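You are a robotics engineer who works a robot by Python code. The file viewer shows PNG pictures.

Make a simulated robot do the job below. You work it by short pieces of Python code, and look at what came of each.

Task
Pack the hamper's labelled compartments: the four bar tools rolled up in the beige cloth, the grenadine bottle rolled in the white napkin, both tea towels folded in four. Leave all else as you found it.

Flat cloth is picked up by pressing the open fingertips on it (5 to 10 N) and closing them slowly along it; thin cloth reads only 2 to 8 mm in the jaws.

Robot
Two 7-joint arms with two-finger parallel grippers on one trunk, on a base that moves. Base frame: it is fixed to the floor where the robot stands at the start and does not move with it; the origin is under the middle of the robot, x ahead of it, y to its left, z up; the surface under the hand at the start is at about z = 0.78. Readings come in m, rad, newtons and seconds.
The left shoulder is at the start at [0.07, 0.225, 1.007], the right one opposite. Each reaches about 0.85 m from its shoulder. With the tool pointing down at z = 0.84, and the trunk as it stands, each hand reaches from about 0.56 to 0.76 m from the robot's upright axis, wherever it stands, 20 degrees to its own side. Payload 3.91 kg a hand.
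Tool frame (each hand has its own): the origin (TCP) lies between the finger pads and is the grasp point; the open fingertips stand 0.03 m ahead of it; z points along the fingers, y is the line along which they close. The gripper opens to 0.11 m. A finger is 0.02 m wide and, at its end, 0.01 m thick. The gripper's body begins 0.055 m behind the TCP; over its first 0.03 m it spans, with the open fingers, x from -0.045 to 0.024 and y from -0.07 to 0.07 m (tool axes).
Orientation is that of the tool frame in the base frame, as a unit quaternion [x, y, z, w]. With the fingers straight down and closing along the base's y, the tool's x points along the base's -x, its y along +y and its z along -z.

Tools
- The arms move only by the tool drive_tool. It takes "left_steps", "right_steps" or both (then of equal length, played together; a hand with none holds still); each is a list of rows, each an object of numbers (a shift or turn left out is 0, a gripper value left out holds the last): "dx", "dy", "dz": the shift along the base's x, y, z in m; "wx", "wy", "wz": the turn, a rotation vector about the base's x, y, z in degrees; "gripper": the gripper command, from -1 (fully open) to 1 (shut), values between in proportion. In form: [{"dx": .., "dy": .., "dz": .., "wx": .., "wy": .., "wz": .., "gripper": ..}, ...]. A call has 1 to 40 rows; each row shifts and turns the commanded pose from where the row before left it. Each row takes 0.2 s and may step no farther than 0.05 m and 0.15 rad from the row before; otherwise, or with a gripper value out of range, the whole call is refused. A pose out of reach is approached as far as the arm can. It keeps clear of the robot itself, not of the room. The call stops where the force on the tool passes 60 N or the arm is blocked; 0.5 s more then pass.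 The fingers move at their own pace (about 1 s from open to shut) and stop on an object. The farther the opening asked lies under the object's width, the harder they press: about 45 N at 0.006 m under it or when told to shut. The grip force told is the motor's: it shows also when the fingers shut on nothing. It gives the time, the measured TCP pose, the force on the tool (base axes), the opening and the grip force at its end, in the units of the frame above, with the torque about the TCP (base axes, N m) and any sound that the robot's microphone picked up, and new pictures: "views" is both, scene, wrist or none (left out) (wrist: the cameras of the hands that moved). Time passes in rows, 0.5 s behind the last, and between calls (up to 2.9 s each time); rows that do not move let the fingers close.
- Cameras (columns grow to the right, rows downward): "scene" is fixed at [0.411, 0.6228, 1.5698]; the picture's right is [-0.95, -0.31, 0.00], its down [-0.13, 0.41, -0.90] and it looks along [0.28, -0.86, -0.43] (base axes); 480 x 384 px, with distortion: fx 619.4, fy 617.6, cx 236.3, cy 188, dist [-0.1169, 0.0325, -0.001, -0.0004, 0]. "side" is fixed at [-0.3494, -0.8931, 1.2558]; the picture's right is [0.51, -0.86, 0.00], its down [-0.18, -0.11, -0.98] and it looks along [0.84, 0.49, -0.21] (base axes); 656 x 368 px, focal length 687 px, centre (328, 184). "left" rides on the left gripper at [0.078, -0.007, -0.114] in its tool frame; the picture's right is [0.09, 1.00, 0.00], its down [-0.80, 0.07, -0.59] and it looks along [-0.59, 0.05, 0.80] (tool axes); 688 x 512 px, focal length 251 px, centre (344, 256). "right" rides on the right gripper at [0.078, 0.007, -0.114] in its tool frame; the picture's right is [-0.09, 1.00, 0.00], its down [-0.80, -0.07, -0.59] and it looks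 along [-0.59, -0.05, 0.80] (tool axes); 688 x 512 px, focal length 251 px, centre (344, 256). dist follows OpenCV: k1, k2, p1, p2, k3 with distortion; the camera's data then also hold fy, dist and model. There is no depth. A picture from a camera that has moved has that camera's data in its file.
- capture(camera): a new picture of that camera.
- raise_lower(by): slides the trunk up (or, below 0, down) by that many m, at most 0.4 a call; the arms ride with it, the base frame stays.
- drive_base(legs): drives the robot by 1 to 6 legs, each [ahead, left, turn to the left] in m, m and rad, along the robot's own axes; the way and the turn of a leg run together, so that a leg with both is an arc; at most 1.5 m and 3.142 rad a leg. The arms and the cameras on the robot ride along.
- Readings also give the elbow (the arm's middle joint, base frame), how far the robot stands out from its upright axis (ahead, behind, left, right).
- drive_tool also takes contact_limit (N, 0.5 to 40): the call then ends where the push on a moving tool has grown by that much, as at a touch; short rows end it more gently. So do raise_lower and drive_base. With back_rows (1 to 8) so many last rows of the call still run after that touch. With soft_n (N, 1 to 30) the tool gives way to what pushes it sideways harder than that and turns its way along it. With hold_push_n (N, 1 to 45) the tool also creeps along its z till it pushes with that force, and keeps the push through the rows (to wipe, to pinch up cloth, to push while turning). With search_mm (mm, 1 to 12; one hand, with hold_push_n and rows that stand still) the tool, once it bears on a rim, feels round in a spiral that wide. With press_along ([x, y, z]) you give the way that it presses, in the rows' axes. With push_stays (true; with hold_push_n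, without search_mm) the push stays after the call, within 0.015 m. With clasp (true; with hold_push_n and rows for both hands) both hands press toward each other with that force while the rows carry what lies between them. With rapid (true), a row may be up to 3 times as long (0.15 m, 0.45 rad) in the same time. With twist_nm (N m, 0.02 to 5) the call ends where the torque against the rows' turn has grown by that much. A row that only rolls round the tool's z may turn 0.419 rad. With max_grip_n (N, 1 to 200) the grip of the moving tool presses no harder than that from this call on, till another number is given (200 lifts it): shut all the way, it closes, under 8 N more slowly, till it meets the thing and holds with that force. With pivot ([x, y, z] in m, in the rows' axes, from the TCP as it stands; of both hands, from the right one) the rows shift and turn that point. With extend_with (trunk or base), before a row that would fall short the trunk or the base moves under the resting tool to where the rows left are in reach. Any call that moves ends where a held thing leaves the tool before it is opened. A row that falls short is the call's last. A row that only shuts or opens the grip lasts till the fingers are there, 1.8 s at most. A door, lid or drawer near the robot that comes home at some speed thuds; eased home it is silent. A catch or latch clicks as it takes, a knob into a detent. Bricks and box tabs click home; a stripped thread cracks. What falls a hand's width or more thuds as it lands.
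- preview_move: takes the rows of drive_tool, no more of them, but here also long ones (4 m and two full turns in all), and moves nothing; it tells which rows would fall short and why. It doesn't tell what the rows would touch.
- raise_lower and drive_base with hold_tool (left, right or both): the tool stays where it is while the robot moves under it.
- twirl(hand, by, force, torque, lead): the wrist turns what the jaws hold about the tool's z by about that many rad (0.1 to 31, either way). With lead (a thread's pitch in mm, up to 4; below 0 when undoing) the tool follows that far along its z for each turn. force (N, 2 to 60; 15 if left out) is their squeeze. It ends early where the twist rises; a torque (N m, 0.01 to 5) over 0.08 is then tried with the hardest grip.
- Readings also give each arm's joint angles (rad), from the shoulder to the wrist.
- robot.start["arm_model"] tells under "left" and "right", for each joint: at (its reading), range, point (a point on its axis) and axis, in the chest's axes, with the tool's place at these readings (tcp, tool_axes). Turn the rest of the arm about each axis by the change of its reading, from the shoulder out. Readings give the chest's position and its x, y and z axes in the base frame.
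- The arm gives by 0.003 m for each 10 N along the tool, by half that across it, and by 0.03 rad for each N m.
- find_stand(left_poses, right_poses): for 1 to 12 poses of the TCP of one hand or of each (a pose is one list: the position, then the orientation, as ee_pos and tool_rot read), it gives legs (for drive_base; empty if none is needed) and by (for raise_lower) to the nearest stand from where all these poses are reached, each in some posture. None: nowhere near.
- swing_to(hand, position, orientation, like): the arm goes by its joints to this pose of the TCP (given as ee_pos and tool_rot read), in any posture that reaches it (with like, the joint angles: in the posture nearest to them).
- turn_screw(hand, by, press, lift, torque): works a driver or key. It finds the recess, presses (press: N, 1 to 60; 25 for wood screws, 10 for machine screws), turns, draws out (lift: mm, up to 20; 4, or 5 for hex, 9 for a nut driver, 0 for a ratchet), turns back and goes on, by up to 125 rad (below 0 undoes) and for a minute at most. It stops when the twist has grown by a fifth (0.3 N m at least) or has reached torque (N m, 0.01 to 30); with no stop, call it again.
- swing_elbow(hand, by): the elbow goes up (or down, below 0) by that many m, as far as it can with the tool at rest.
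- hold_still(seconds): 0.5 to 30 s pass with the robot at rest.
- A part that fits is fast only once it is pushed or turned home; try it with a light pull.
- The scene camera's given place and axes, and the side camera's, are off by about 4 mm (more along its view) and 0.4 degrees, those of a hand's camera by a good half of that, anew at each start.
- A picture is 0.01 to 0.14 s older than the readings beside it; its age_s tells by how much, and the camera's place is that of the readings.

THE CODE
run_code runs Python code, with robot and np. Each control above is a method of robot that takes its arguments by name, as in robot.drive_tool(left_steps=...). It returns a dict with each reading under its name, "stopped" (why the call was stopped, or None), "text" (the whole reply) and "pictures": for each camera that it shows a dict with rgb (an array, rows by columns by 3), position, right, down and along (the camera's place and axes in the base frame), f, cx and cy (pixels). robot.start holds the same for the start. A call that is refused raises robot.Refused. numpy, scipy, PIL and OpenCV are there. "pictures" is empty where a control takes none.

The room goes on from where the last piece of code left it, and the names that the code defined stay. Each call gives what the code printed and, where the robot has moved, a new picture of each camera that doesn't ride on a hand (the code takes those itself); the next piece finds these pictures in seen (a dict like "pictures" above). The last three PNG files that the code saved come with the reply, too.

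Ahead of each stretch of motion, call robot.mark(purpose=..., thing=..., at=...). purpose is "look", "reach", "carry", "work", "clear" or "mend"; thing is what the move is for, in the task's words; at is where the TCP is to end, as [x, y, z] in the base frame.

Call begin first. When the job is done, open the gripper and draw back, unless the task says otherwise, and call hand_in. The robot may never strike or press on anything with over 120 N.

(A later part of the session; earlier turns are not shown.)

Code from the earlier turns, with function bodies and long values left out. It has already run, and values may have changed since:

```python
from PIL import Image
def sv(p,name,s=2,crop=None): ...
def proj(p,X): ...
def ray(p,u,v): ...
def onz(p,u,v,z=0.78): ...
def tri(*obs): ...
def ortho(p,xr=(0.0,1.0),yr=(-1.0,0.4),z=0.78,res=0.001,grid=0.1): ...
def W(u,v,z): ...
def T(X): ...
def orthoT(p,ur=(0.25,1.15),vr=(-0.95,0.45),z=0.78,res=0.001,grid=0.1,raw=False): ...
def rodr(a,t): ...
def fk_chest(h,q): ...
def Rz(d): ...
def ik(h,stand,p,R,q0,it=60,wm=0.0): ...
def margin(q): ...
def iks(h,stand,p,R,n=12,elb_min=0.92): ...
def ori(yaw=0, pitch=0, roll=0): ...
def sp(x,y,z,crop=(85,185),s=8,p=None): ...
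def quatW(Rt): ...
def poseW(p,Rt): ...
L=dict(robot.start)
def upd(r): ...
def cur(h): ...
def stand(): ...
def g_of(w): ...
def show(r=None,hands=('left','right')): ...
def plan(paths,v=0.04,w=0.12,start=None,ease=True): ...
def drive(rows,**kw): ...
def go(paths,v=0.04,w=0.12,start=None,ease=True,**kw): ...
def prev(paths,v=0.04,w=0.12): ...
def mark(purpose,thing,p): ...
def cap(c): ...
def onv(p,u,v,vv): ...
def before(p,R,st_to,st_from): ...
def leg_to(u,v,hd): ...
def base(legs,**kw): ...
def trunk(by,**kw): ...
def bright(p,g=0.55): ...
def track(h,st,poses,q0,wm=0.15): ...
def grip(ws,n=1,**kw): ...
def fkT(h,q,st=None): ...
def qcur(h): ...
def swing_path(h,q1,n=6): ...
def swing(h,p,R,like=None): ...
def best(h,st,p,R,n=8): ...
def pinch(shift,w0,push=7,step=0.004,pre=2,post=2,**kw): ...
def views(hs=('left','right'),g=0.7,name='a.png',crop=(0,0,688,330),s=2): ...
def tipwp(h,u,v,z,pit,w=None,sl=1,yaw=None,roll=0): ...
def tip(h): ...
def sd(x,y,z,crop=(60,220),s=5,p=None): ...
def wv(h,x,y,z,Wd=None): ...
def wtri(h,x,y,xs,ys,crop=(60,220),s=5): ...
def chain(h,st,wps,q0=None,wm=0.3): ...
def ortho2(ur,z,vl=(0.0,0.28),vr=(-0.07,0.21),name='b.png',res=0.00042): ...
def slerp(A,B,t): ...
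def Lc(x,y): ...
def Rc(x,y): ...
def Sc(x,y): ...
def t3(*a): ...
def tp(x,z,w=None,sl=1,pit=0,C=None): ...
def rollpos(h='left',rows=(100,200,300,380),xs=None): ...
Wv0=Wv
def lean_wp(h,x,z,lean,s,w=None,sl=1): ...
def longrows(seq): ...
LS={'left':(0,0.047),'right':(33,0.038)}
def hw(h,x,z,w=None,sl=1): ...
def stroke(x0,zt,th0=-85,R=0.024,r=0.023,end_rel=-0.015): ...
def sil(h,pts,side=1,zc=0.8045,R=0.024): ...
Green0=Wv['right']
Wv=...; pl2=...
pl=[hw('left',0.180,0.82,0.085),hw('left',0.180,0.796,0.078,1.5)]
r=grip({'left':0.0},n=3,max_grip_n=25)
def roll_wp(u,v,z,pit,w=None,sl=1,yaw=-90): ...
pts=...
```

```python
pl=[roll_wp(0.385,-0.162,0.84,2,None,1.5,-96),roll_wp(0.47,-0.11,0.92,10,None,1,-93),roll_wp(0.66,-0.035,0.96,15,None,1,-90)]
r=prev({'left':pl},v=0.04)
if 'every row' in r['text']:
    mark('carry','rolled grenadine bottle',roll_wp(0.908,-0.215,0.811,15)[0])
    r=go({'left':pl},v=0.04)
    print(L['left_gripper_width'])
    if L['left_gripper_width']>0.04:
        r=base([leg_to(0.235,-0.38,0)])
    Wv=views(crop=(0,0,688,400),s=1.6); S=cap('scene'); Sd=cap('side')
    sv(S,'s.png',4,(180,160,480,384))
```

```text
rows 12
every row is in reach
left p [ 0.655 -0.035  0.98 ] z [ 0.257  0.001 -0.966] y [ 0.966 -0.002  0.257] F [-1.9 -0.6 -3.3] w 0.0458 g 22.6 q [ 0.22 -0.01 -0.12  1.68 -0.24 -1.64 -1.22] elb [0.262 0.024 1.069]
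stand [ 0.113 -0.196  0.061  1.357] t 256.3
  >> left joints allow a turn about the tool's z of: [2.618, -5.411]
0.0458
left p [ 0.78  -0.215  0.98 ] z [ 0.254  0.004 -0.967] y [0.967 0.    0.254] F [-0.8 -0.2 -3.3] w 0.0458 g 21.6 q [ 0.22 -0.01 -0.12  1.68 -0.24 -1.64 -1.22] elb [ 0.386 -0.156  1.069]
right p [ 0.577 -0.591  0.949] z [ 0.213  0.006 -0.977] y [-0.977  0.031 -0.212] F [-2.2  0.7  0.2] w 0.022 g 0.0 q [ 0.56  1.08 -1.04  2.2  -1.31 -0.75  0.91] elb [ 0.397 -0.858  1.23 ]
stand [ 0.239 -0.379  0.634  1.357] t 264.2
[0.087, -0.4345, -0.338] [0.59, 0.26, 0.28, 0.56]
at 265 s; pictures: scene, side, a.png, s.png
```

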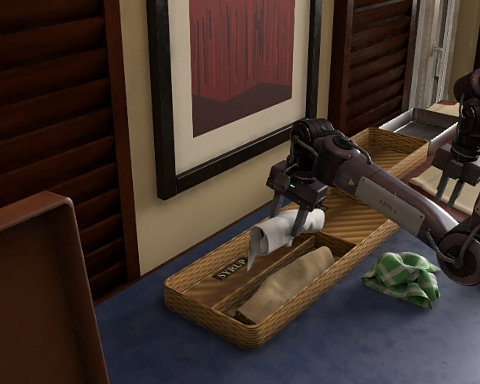

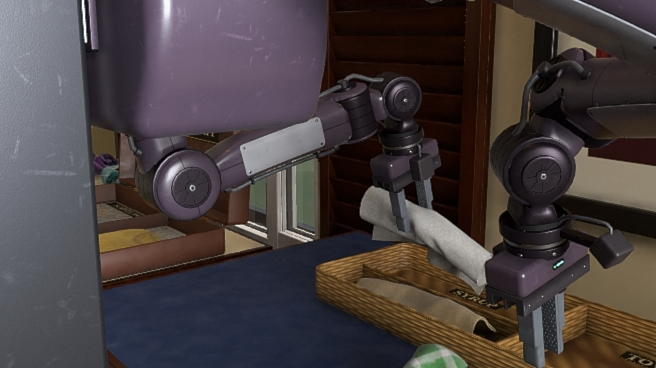

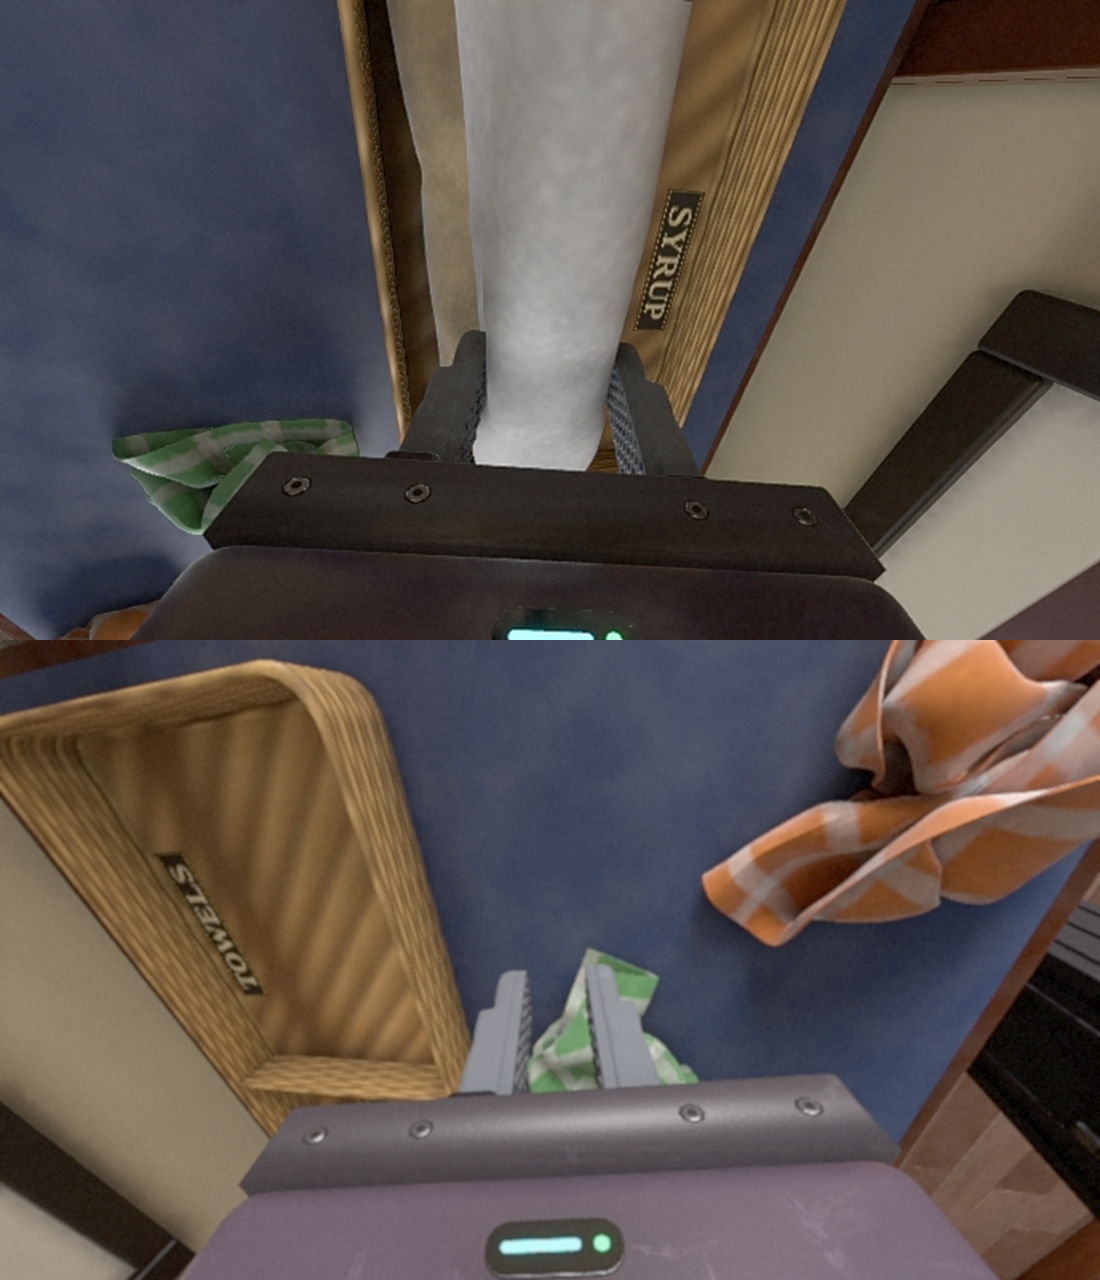

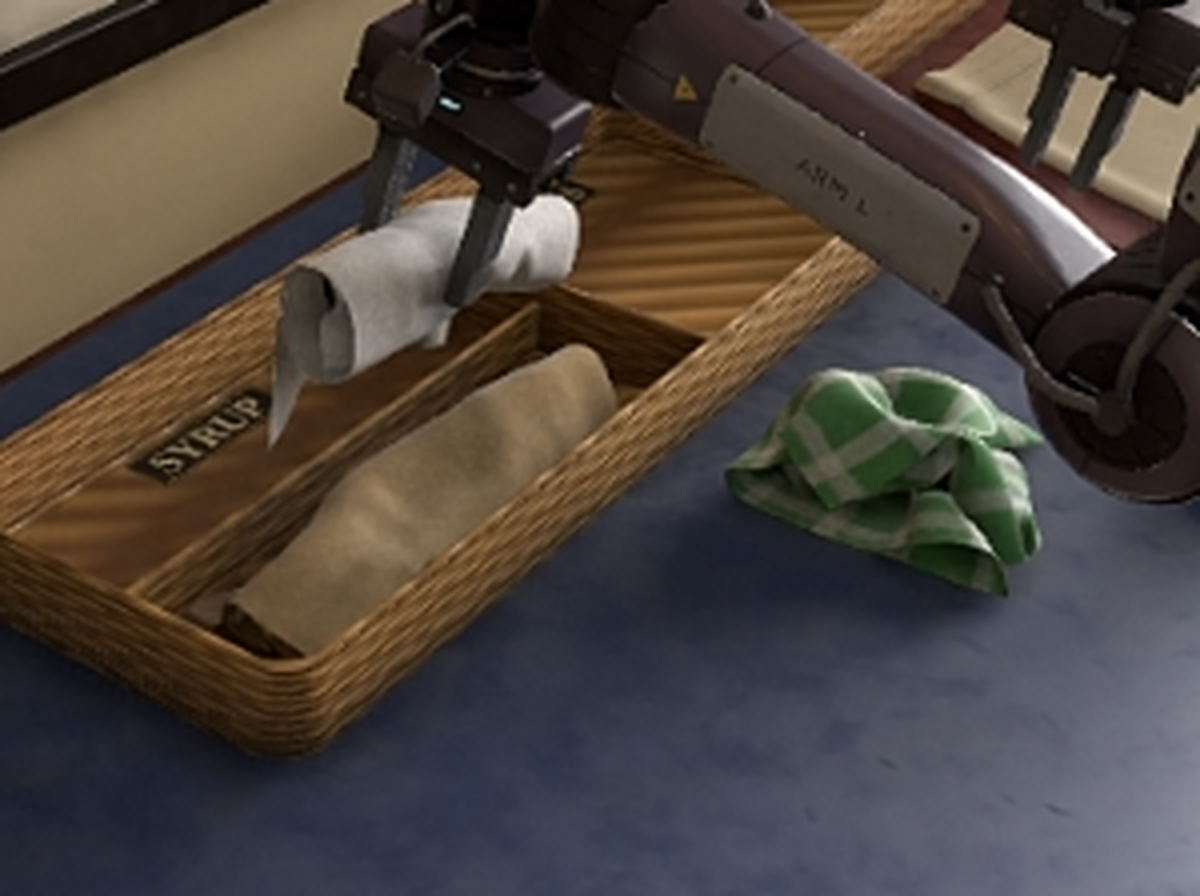

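```python
Org0=Wv['right']
sv(Sd,'d.png',6,(330,150,530,330))
sv(S,'s.png',10,(235,190,345,285))
im=orthoT(dict(Wv['left'],rgb=bright(Wv['left'],0.7)),(0.68,1.0),(-0.40,0.0),z=0.842,res=0.0005,grid=0.02); im.save('b.png')
```

```text
at 265 s; pictures: d.png, s.png, b.png
```

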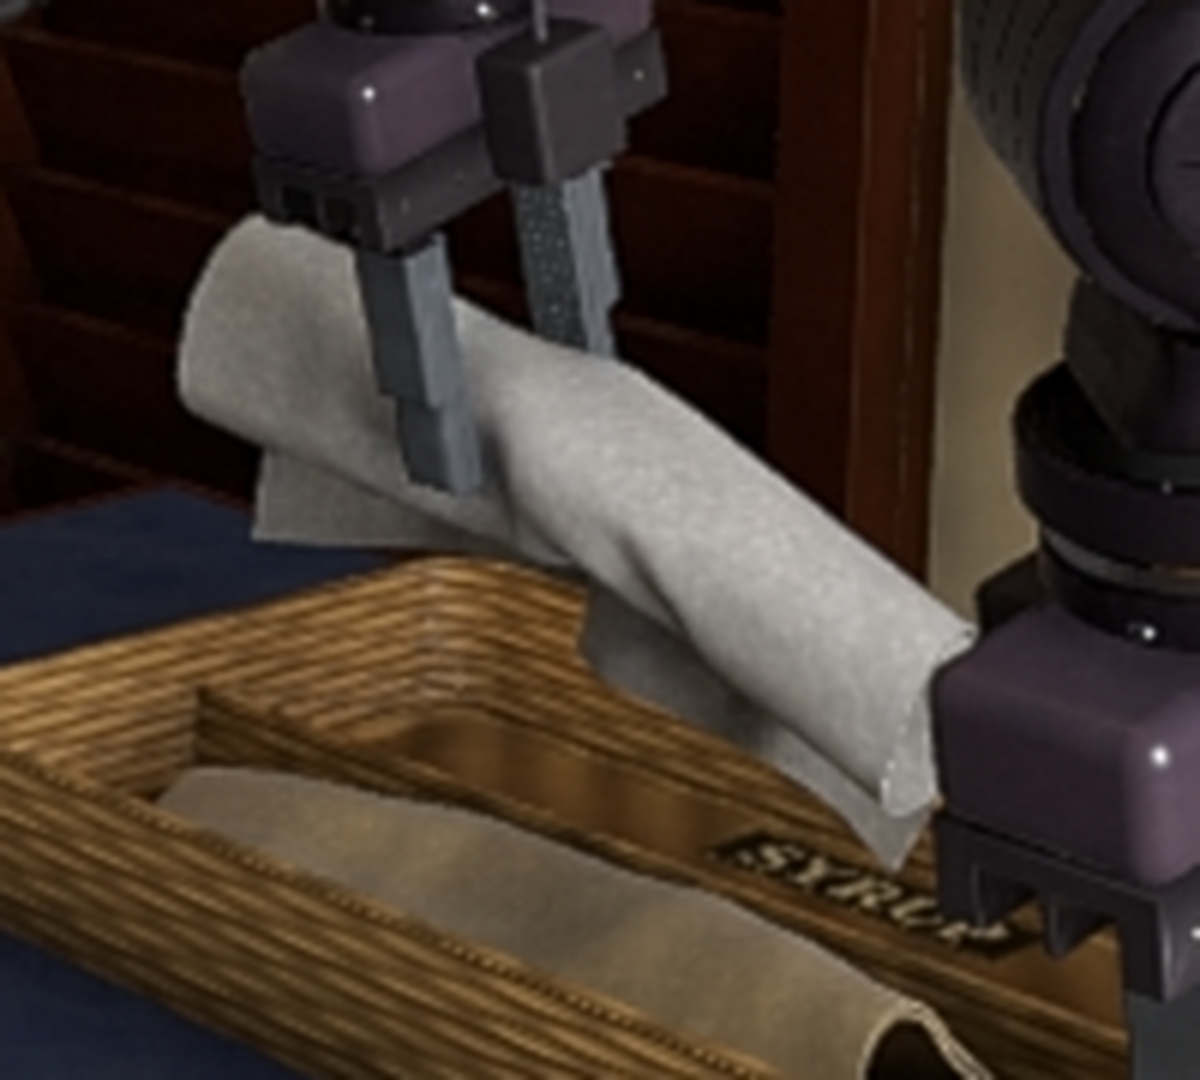

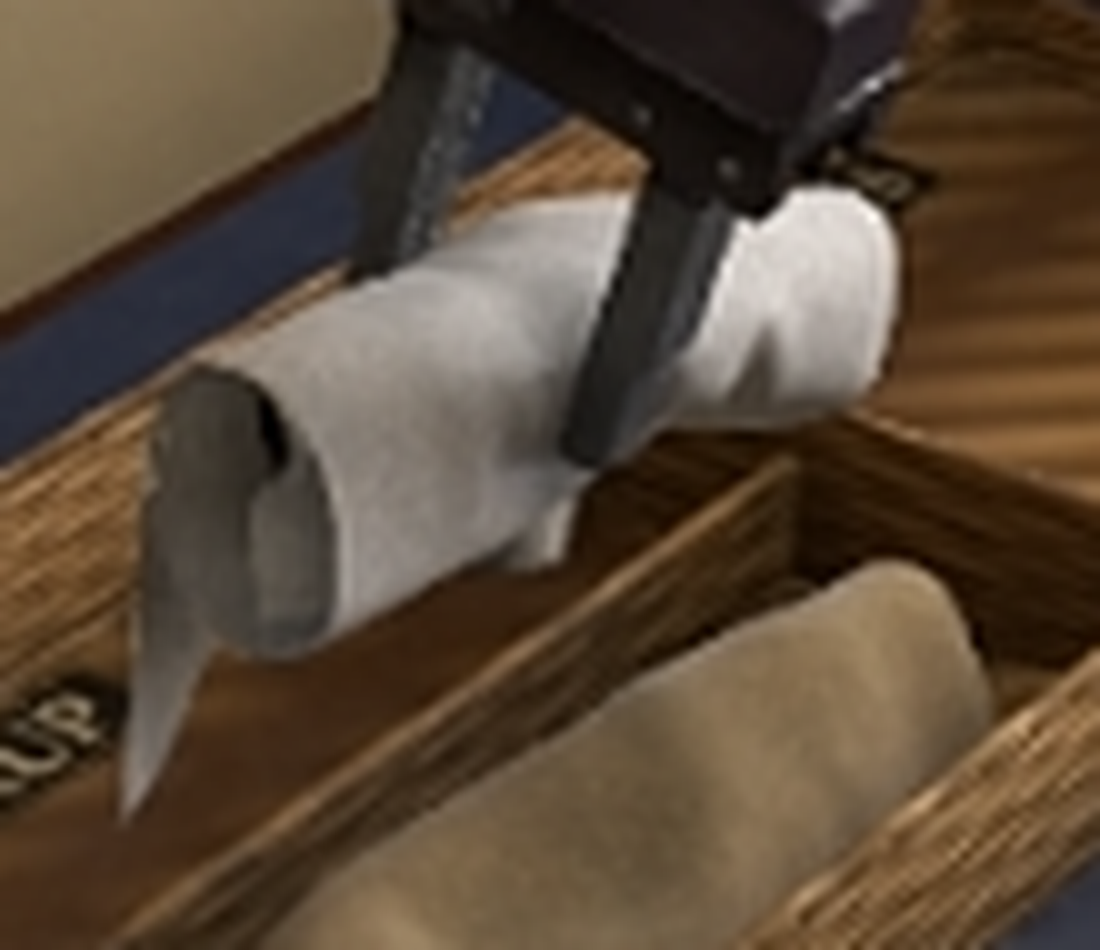

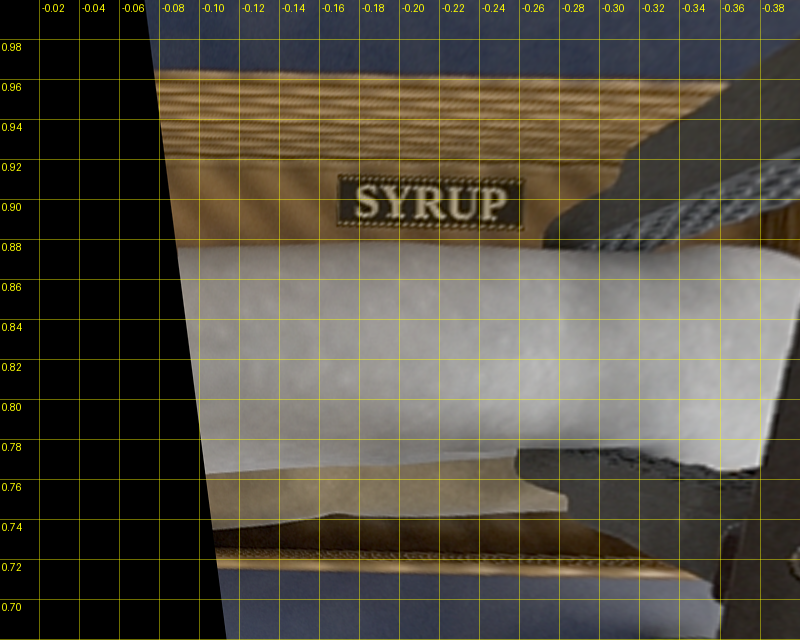

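```python
Sc=lambda x,y:(S,235+x/10,190+y/10); Dc=lambda x,y:(Sd,330+x/6,150+y/6)
print('tail L',t3(Sc(125,825),Dc(253,540)))
print('top L',t3(Sc(205,365),Dc(255,215)))
print('top R',t3(Sc(835,185),Dc(972,630)))
print('bottom R',t3(Sc(835,412),Dc(900,812)))
print('tail mid',t3(Sc(555,565),Dc(590,660)))
print('divider ends',t3(Sc(795,455),Dc(1150,1035)), T(onz(*Dc(200,690),0.833)),T(onz(*Sc(795,455),0.833)))
for u in (0.79,0.80,0.81):
    P0=T(Sd['position']); d=T(onz(*Dc(895,868),0.8))-P0; print('tail R',(P0+d*(u-P0[0])/d[0]).round(3))
```

```text
tail L (array([ 0.794, -0.097,  0.895]), array([0.003, 0.003]))
top L (array([ 0.784, -0.106,  0.999]), array([0.003, 0.003]))
top R (array([ 0.794, -0.358,  0.933]), array([0.002, 0.002]))
bottom R (array([ 0.784, -0.346,  0.884]), array([0.002, 0.002]))
tail mid (array([ 0.787, -0.237,  0.894]), array([0.001, 0.001]))
divider ends (array([ 0.823, -0.399,  0.833]), array([0.004, 0.004])) [ 0.807 -0.058  0.833] [ 0.828 -0.404  0.833]
tail R [ 0.79  -0.34   0.864]
tail R [ 0.8   -0.332  0.859]
tail R [ 0.81  -0.325  0.854]
at 265 s; pictures: none, as the robot has not moved
```

```python
def roll_wp(u,v,z,pit,w=None,sl=1,yaw=-90,roll=0):
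    R=ori(yaw,pit,roll); return (np.array([u,v,z])-0.021*R[:,2],R,w,sl)
pl=[roll_wp(0.85,-0.208,0.935,15,roll=-8),roll_wp(0.868,-0.205,0.885,15,None,1.3,roll=-11),roll_wp(0.871,-0.205,0.858,15,None,2,roll=-11),roll_wp(0.893,-0.205,0.835,16,None,2.5,roll=-11),roll_wp(0.905,-0.205,0.820,16,None,3,roll=-11),roll_wp(0.906,-0.205,0.8125,16,None,4,roll=-11)]
r=prev({'left':pl},v=0.035)
if 'every row' in r['text']:
    mark('carry','rolled grenadine bottle',pl[-1][0])
    r=go({'left':pl},v=0.035)
    Wv=views(('left',),crop=(0,0,688,400),s=1.6); S=cap('scene'); Sd=cap('side')
    sv(S,'s.png',6,(150,200,350,360)); sv(Sd,'d.png',5,(310,200,550,368))
```

```text
rows 13
every row is in reach
left p [ 0.901 -0.2    0.833] z [ 0.273 -0.184 -0.944] y [0.962 0.052 0.268] F [-2.4 -0.2  0.6] w 0.0458 g 22.1 q [ 0.69 -0.03  0.09  0.58 -0.22 -0.98 -1.42] elb [ 0.508 -0.158  1.139]
stand [ 0.238 -0.378  0.634  1.357] t 267.5
  >> left joints allow a turn about the tool's z of: [2.443, -5.76]
at 268 s; pictures: scene, side, a.png, s.png, d.png
```

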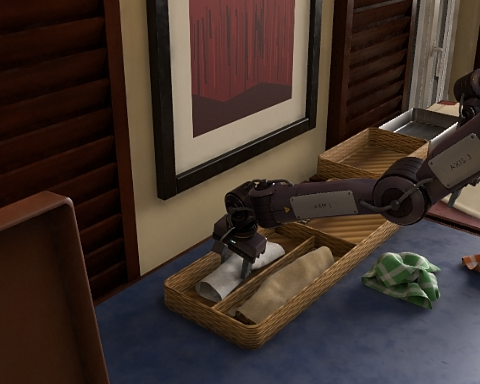

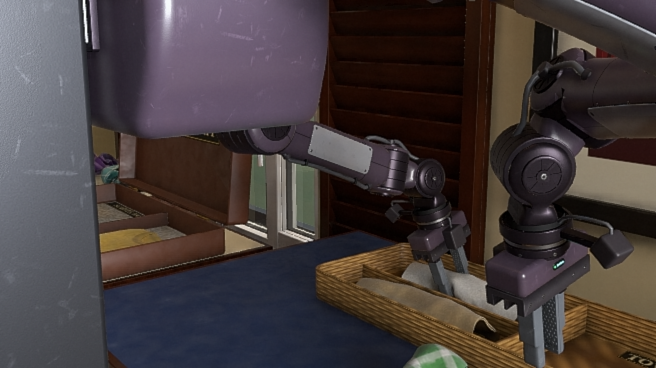

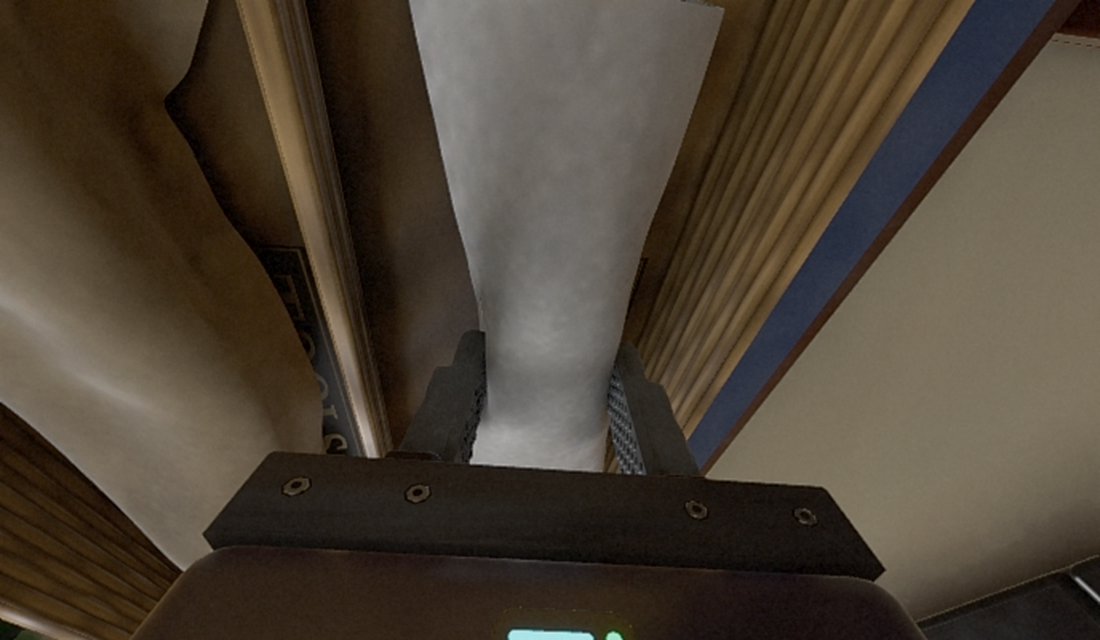

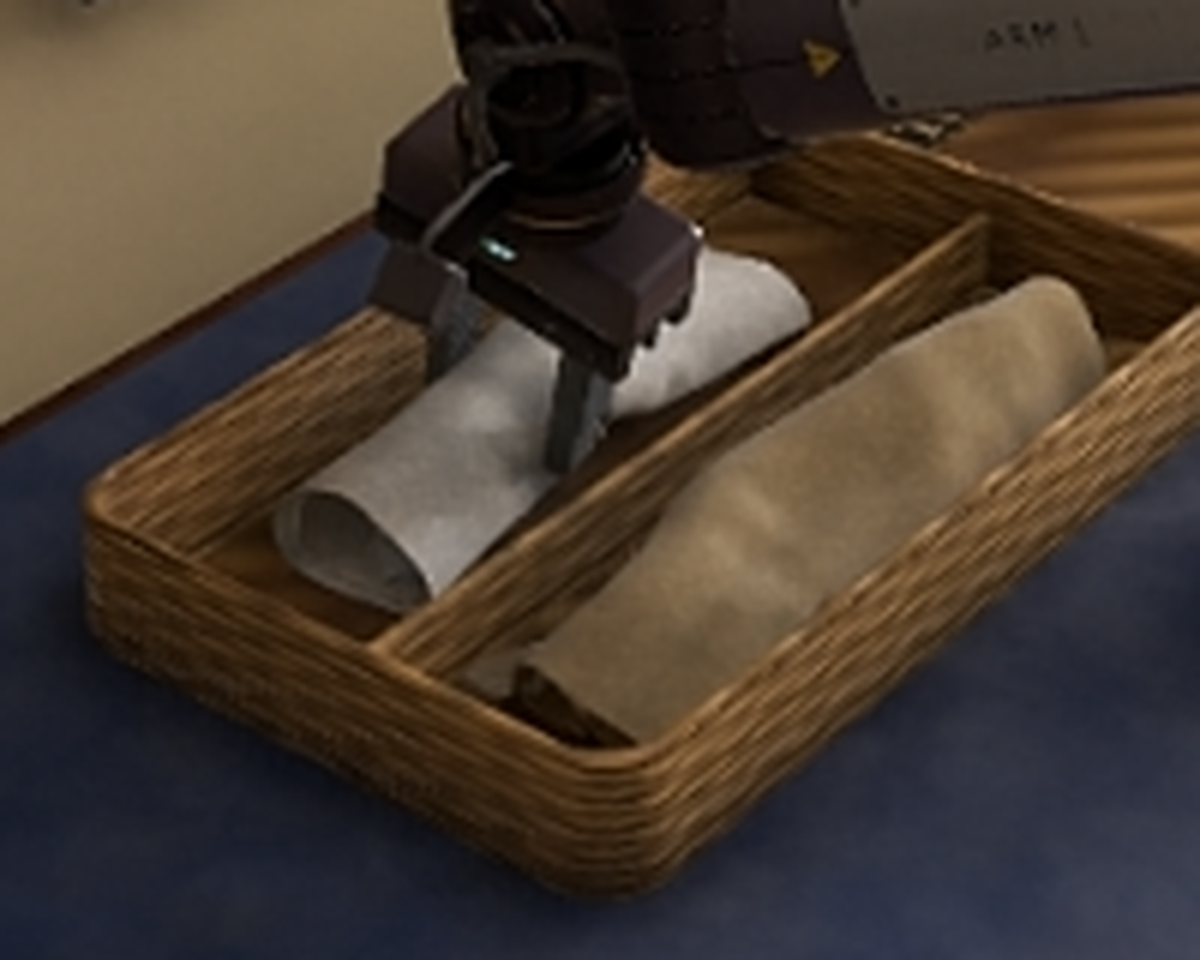

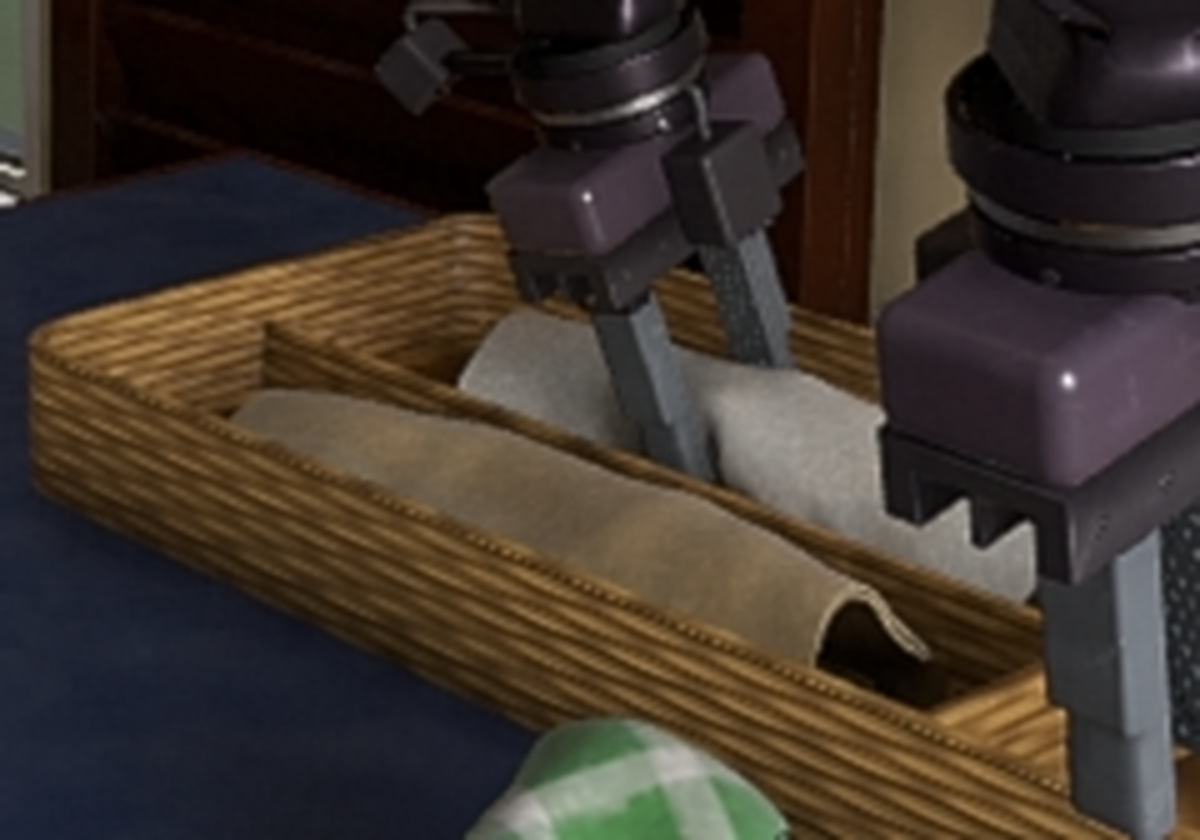

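```python
Wr=cap('right'); Org0=Wr
im=orthoT(Green0,(0.46,0.72),(-0.58,-0.32),z=0.80,res=0.00025,grid=0.02); im.save('a.png')
# several scene frames averaged to cut the grain
def avg(cam,n=6):
    ps=[cap(cam) for i in range(n)]; p=dict(ps[0]); p['rgb']=np.mean([q['rgb'].astype(float) for q in ps],0).round().astype(np.uint8); return p
Sa=avg('scene'); sv(bright(Sa,0.7),'s.png',11,(350,240,450,320))
Wra=avg('right',3)
sv(Wra,'b.png',2,(0,0,688,400))
```

```text
at 268 s; pictures: a.png, s.png, b.png
```

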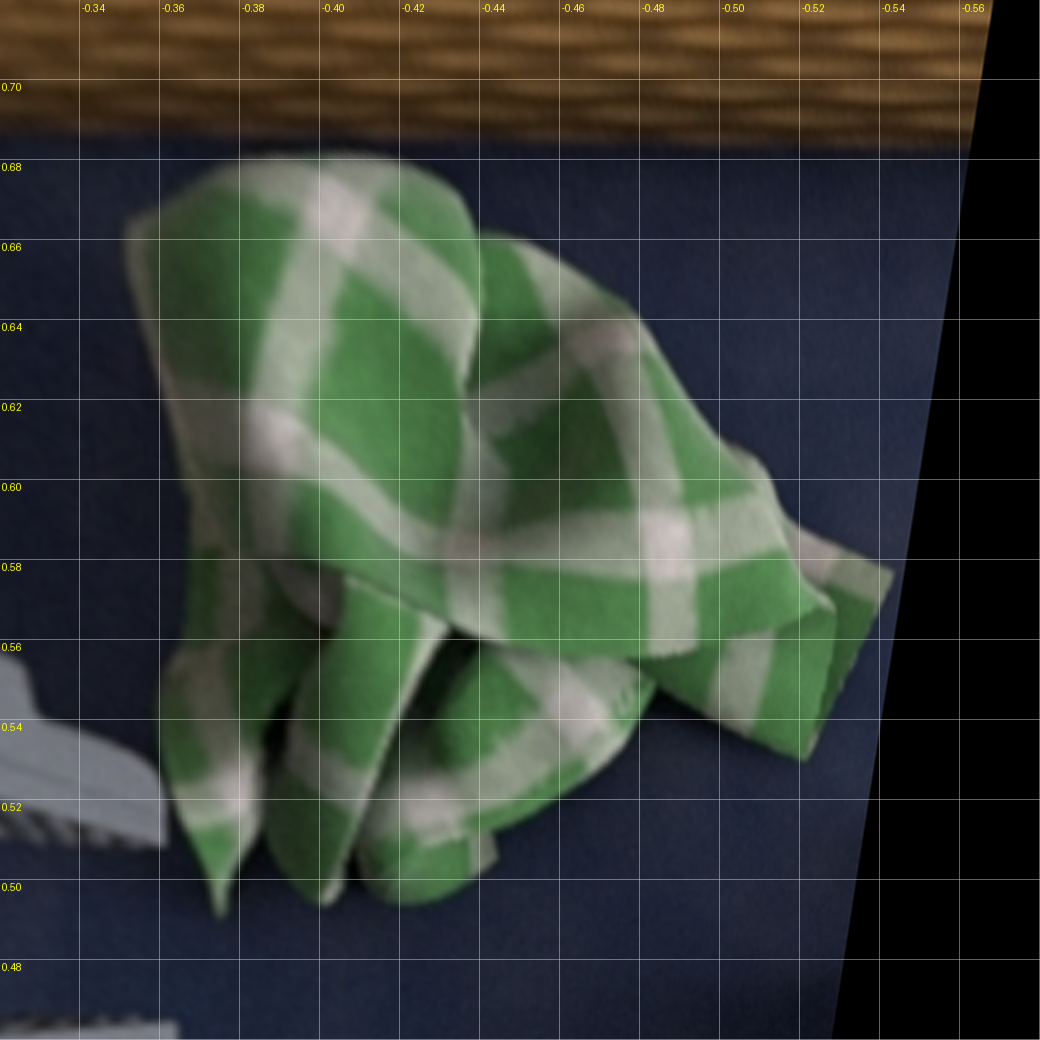

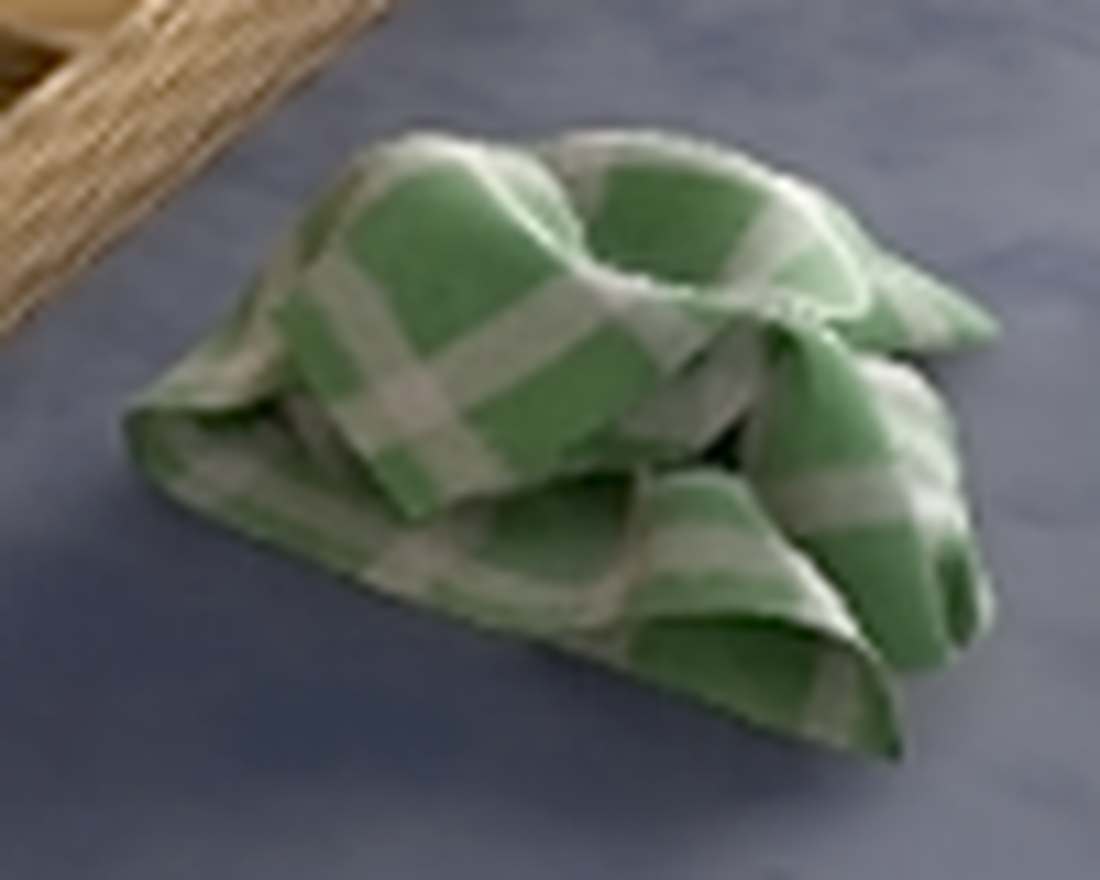

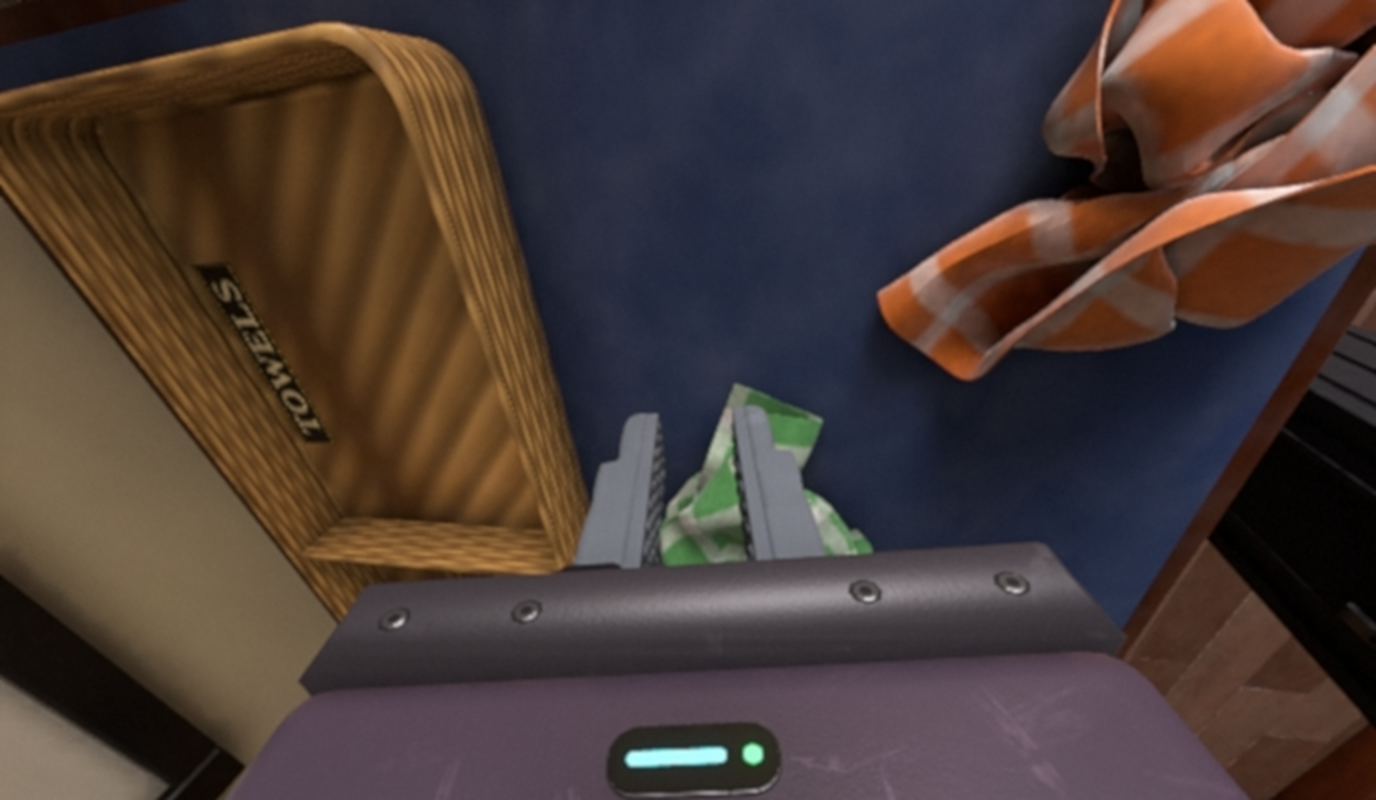

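```python
Sg=lambda x,y:(Sa,350+x/11,240+y/11)
def Go(x,y):   # point picked in the z=0.80 ortho of Green0
    X=W(0.72-y*0.00025,-0.32-x*0.00025,0.80); uv=proj(Green0,np.array([X]))[0]; return (Green0,uv[0],uv[1])
print('cross near P',t3(Sg(410,400),Go(200,400)))
print('cross 2',t3(Sg(600,295),Go(275,425)))
print('cross top',t3(Sg(440,150),Go(340,215)))
print('A',t3(Sg(900,760),Go(220,918)))
print('fold by B',t3(Sg(998,330),Go(808,760)))
for z in (0.79,0.80,0.81,0.82): print(z,'P',T(onz(*Sg(415,522),z)).round(3),'cross',T(onz(*Sg(410,400),z)).round(3),'e1',T(onz(*Sg(280,320),z)).round(3),'e2',T(onz(*Sg(555,470),z)).round(3))
print('B',T(onz(Wra,736/2,382/2,0.781)),T(onz(*Go(893,570),0.781)))
sv(Wra,'b.png',8,(320,180,450,290))
im=Image.fromarray(bright(Wv0['right'],0.7)).crop((190,80,370,220)).resize((1260,980),Image.LANCZOS); im.save('a.png')
```

```text
cross near P (array([ 0.616, -0.375,  0.812]), array([0.004, 0.004]))
cross 2 (array([ 0.591, -0.402,  0.835]), array([0.003, 0.003]))
cross top (array([ 0.633, -0.418,  0.842]), array([0.006, 0.006]))
A (array([ 0.501, -0.366,  0.781]), array([0.005, 0.005]))
fold by B (array([ 0.544, -0.525,  0.78 ]), array([0.005, 0.005]))
0.79 P [ 0.613 -0.371  0.79 ] cross [ 0.634 -0.412  0.79 ] e1 [ 0.67  -0.423  0.79 ] e2 [ 0.599 -0.406  0.79 ]
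0.8 P [ 0.607 -0.357  0.8  ] cross [ 0.628 -0.397  0.8  ] e1 [ 0.663 -0.408  0.8  ] e2 [ 0.593 -0.392  0.8  ]
0.81 P [ 0.602 -0.343  0.81 ] cross [ 0.622 -0.382  0.81 ] e1 [ 0.657 -0.393  0.81 ] e2 [ 0.588 -0.377  0.81 ]
0.82 P [ 0.596 -0.329  0.82 ] cross [ 0.616 -0.368  0.82 ] e1 [ 0.651 -0.379  0.82 ] e2 [ 0.582 -0.363  0.82 ]
B [ 0.59  -0.551  0.781] [ 0.589 -0.547  0.781]
at 268 s; pictures: b.png, a.png
```

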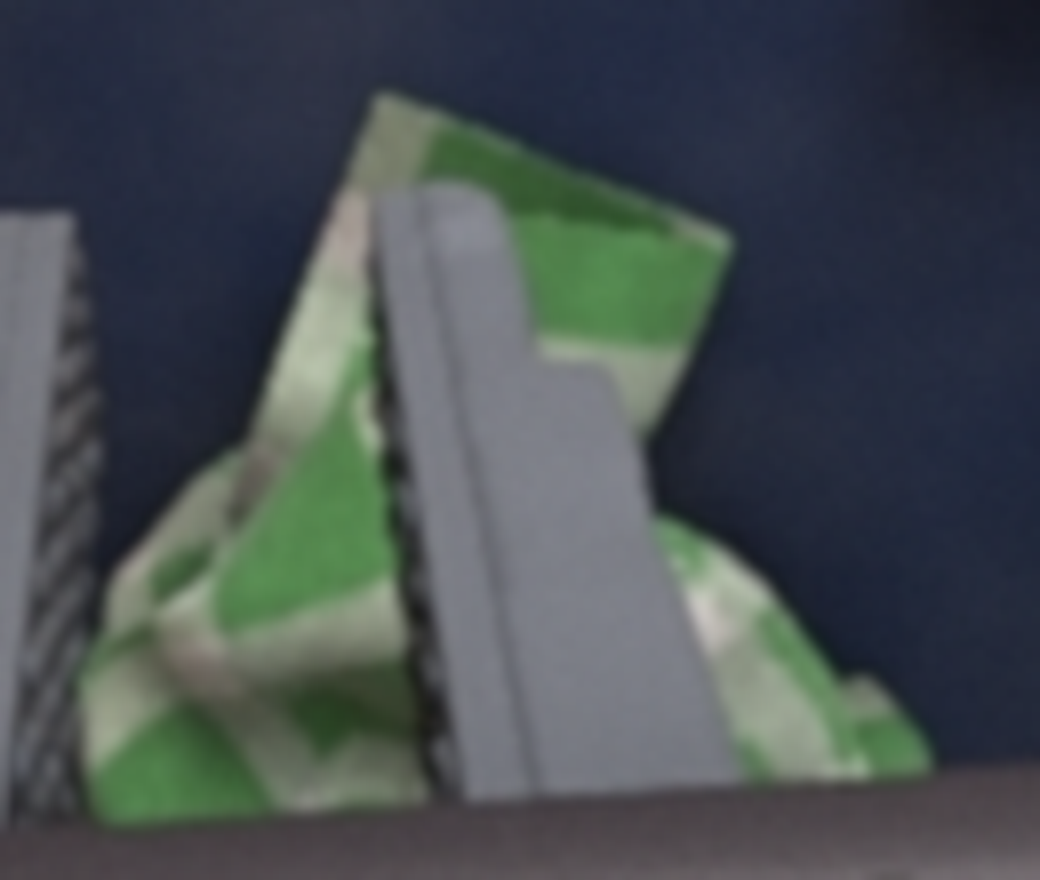

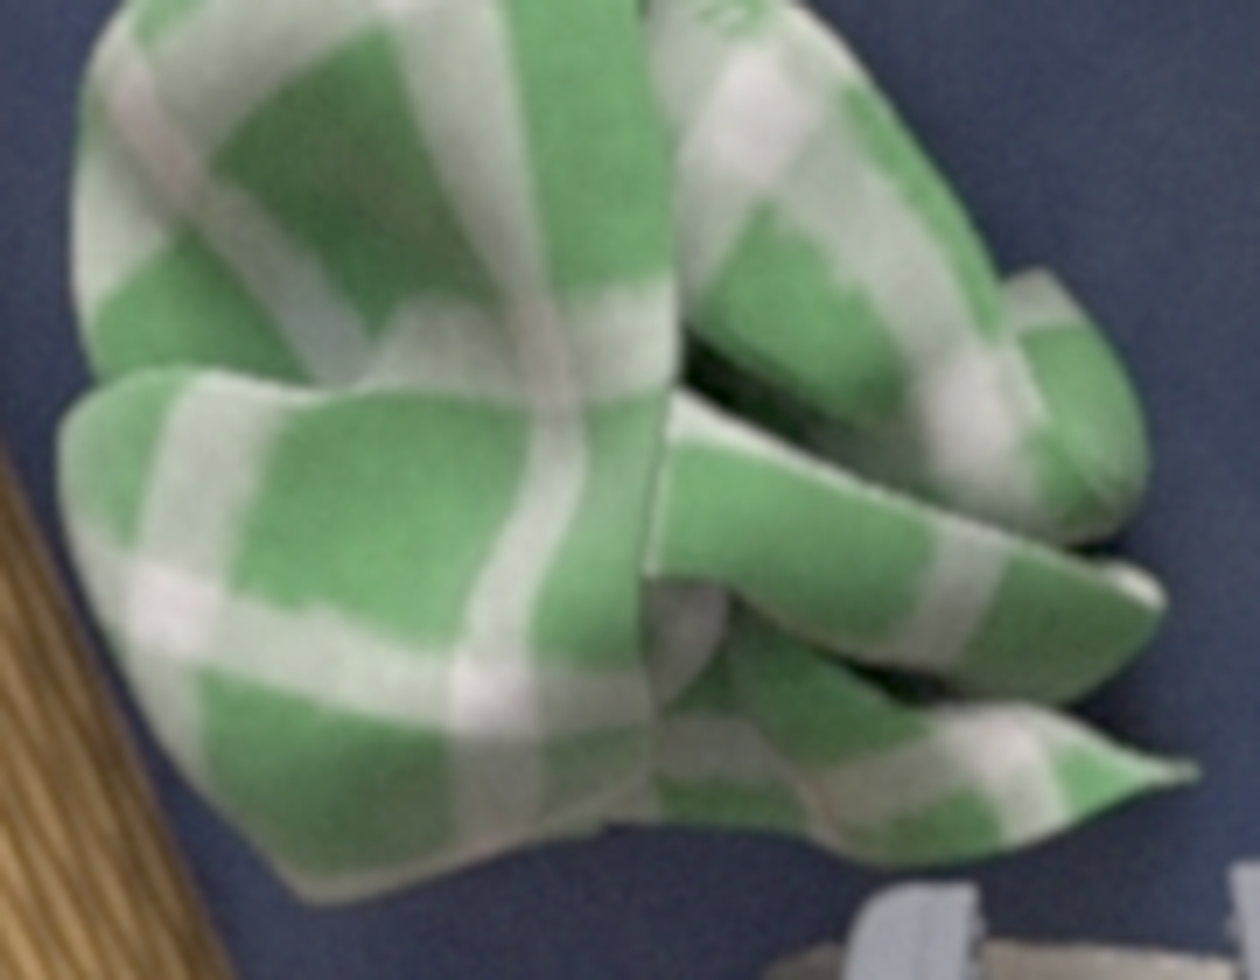

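```python
pl=[roll_wp(0.903,-0.205,0.8135,16,0.068,1,roll=-11)]
mark('clear','rolled grenadine bottle',(0.86,-0.25,0.95))
r=go({'left':pl})
r=drive({'left':[{'dx':0.0}]})
print(L['left_gripper_width'])
pl=[roll_wp(0.890,-0.197,0.86,16,0.068,1.5,roll=-11),roll_wp(0.855,-0.22,0.91,14,0.07,1,roll=-6),roll_wp(0.80,-0.27,0.93,12,0.07,1,roll=0)]
r=go({'left':pl},v=0.035)
Wv=views(('left',),crop=(0,0,688,400),s=1.6); S=cap('scene')
sv(S,'s.png',6,(150,200,350,360))
```

```text
left p [ 0.896 -0.201  0.833] z [ 0.281 -0.184 -0.942] y [0.96  0.054 0.275] F [-1.5 -0.5  0.2] w 0.0675 g 0.1 q [ 0.65 -0.04  0.09  0.65 -0.22 -1.   -1.4 ] elb [ 0.498 -0.159  1.131]
stand [ 0.238 -0.378  0.634  1.357] t 270.1
  >> left joints allow a turn about the tool's z of: [4.014, -6.283]
0.0675
left p [ 0.797 -0.27   0.952] z [ 0.21  -0.001 -0.978] y [0.978 0.006 0.21 ] F [-0.5 -1.3 -0.3] w 0.0707 g 0.1 q [ 0.32 -0.04 -0.25  1.48 -0.21 -1.59 -1.11] elb [ 0.414 -0.166  1.079]
stand [ 0.238 -0.378  0.634  1.357] t 273.3
  >> left joints allow a turn about the tool's z of: [3.142, -2.967]
at 273 s; pictures: scene, side, a.png, s.png
```

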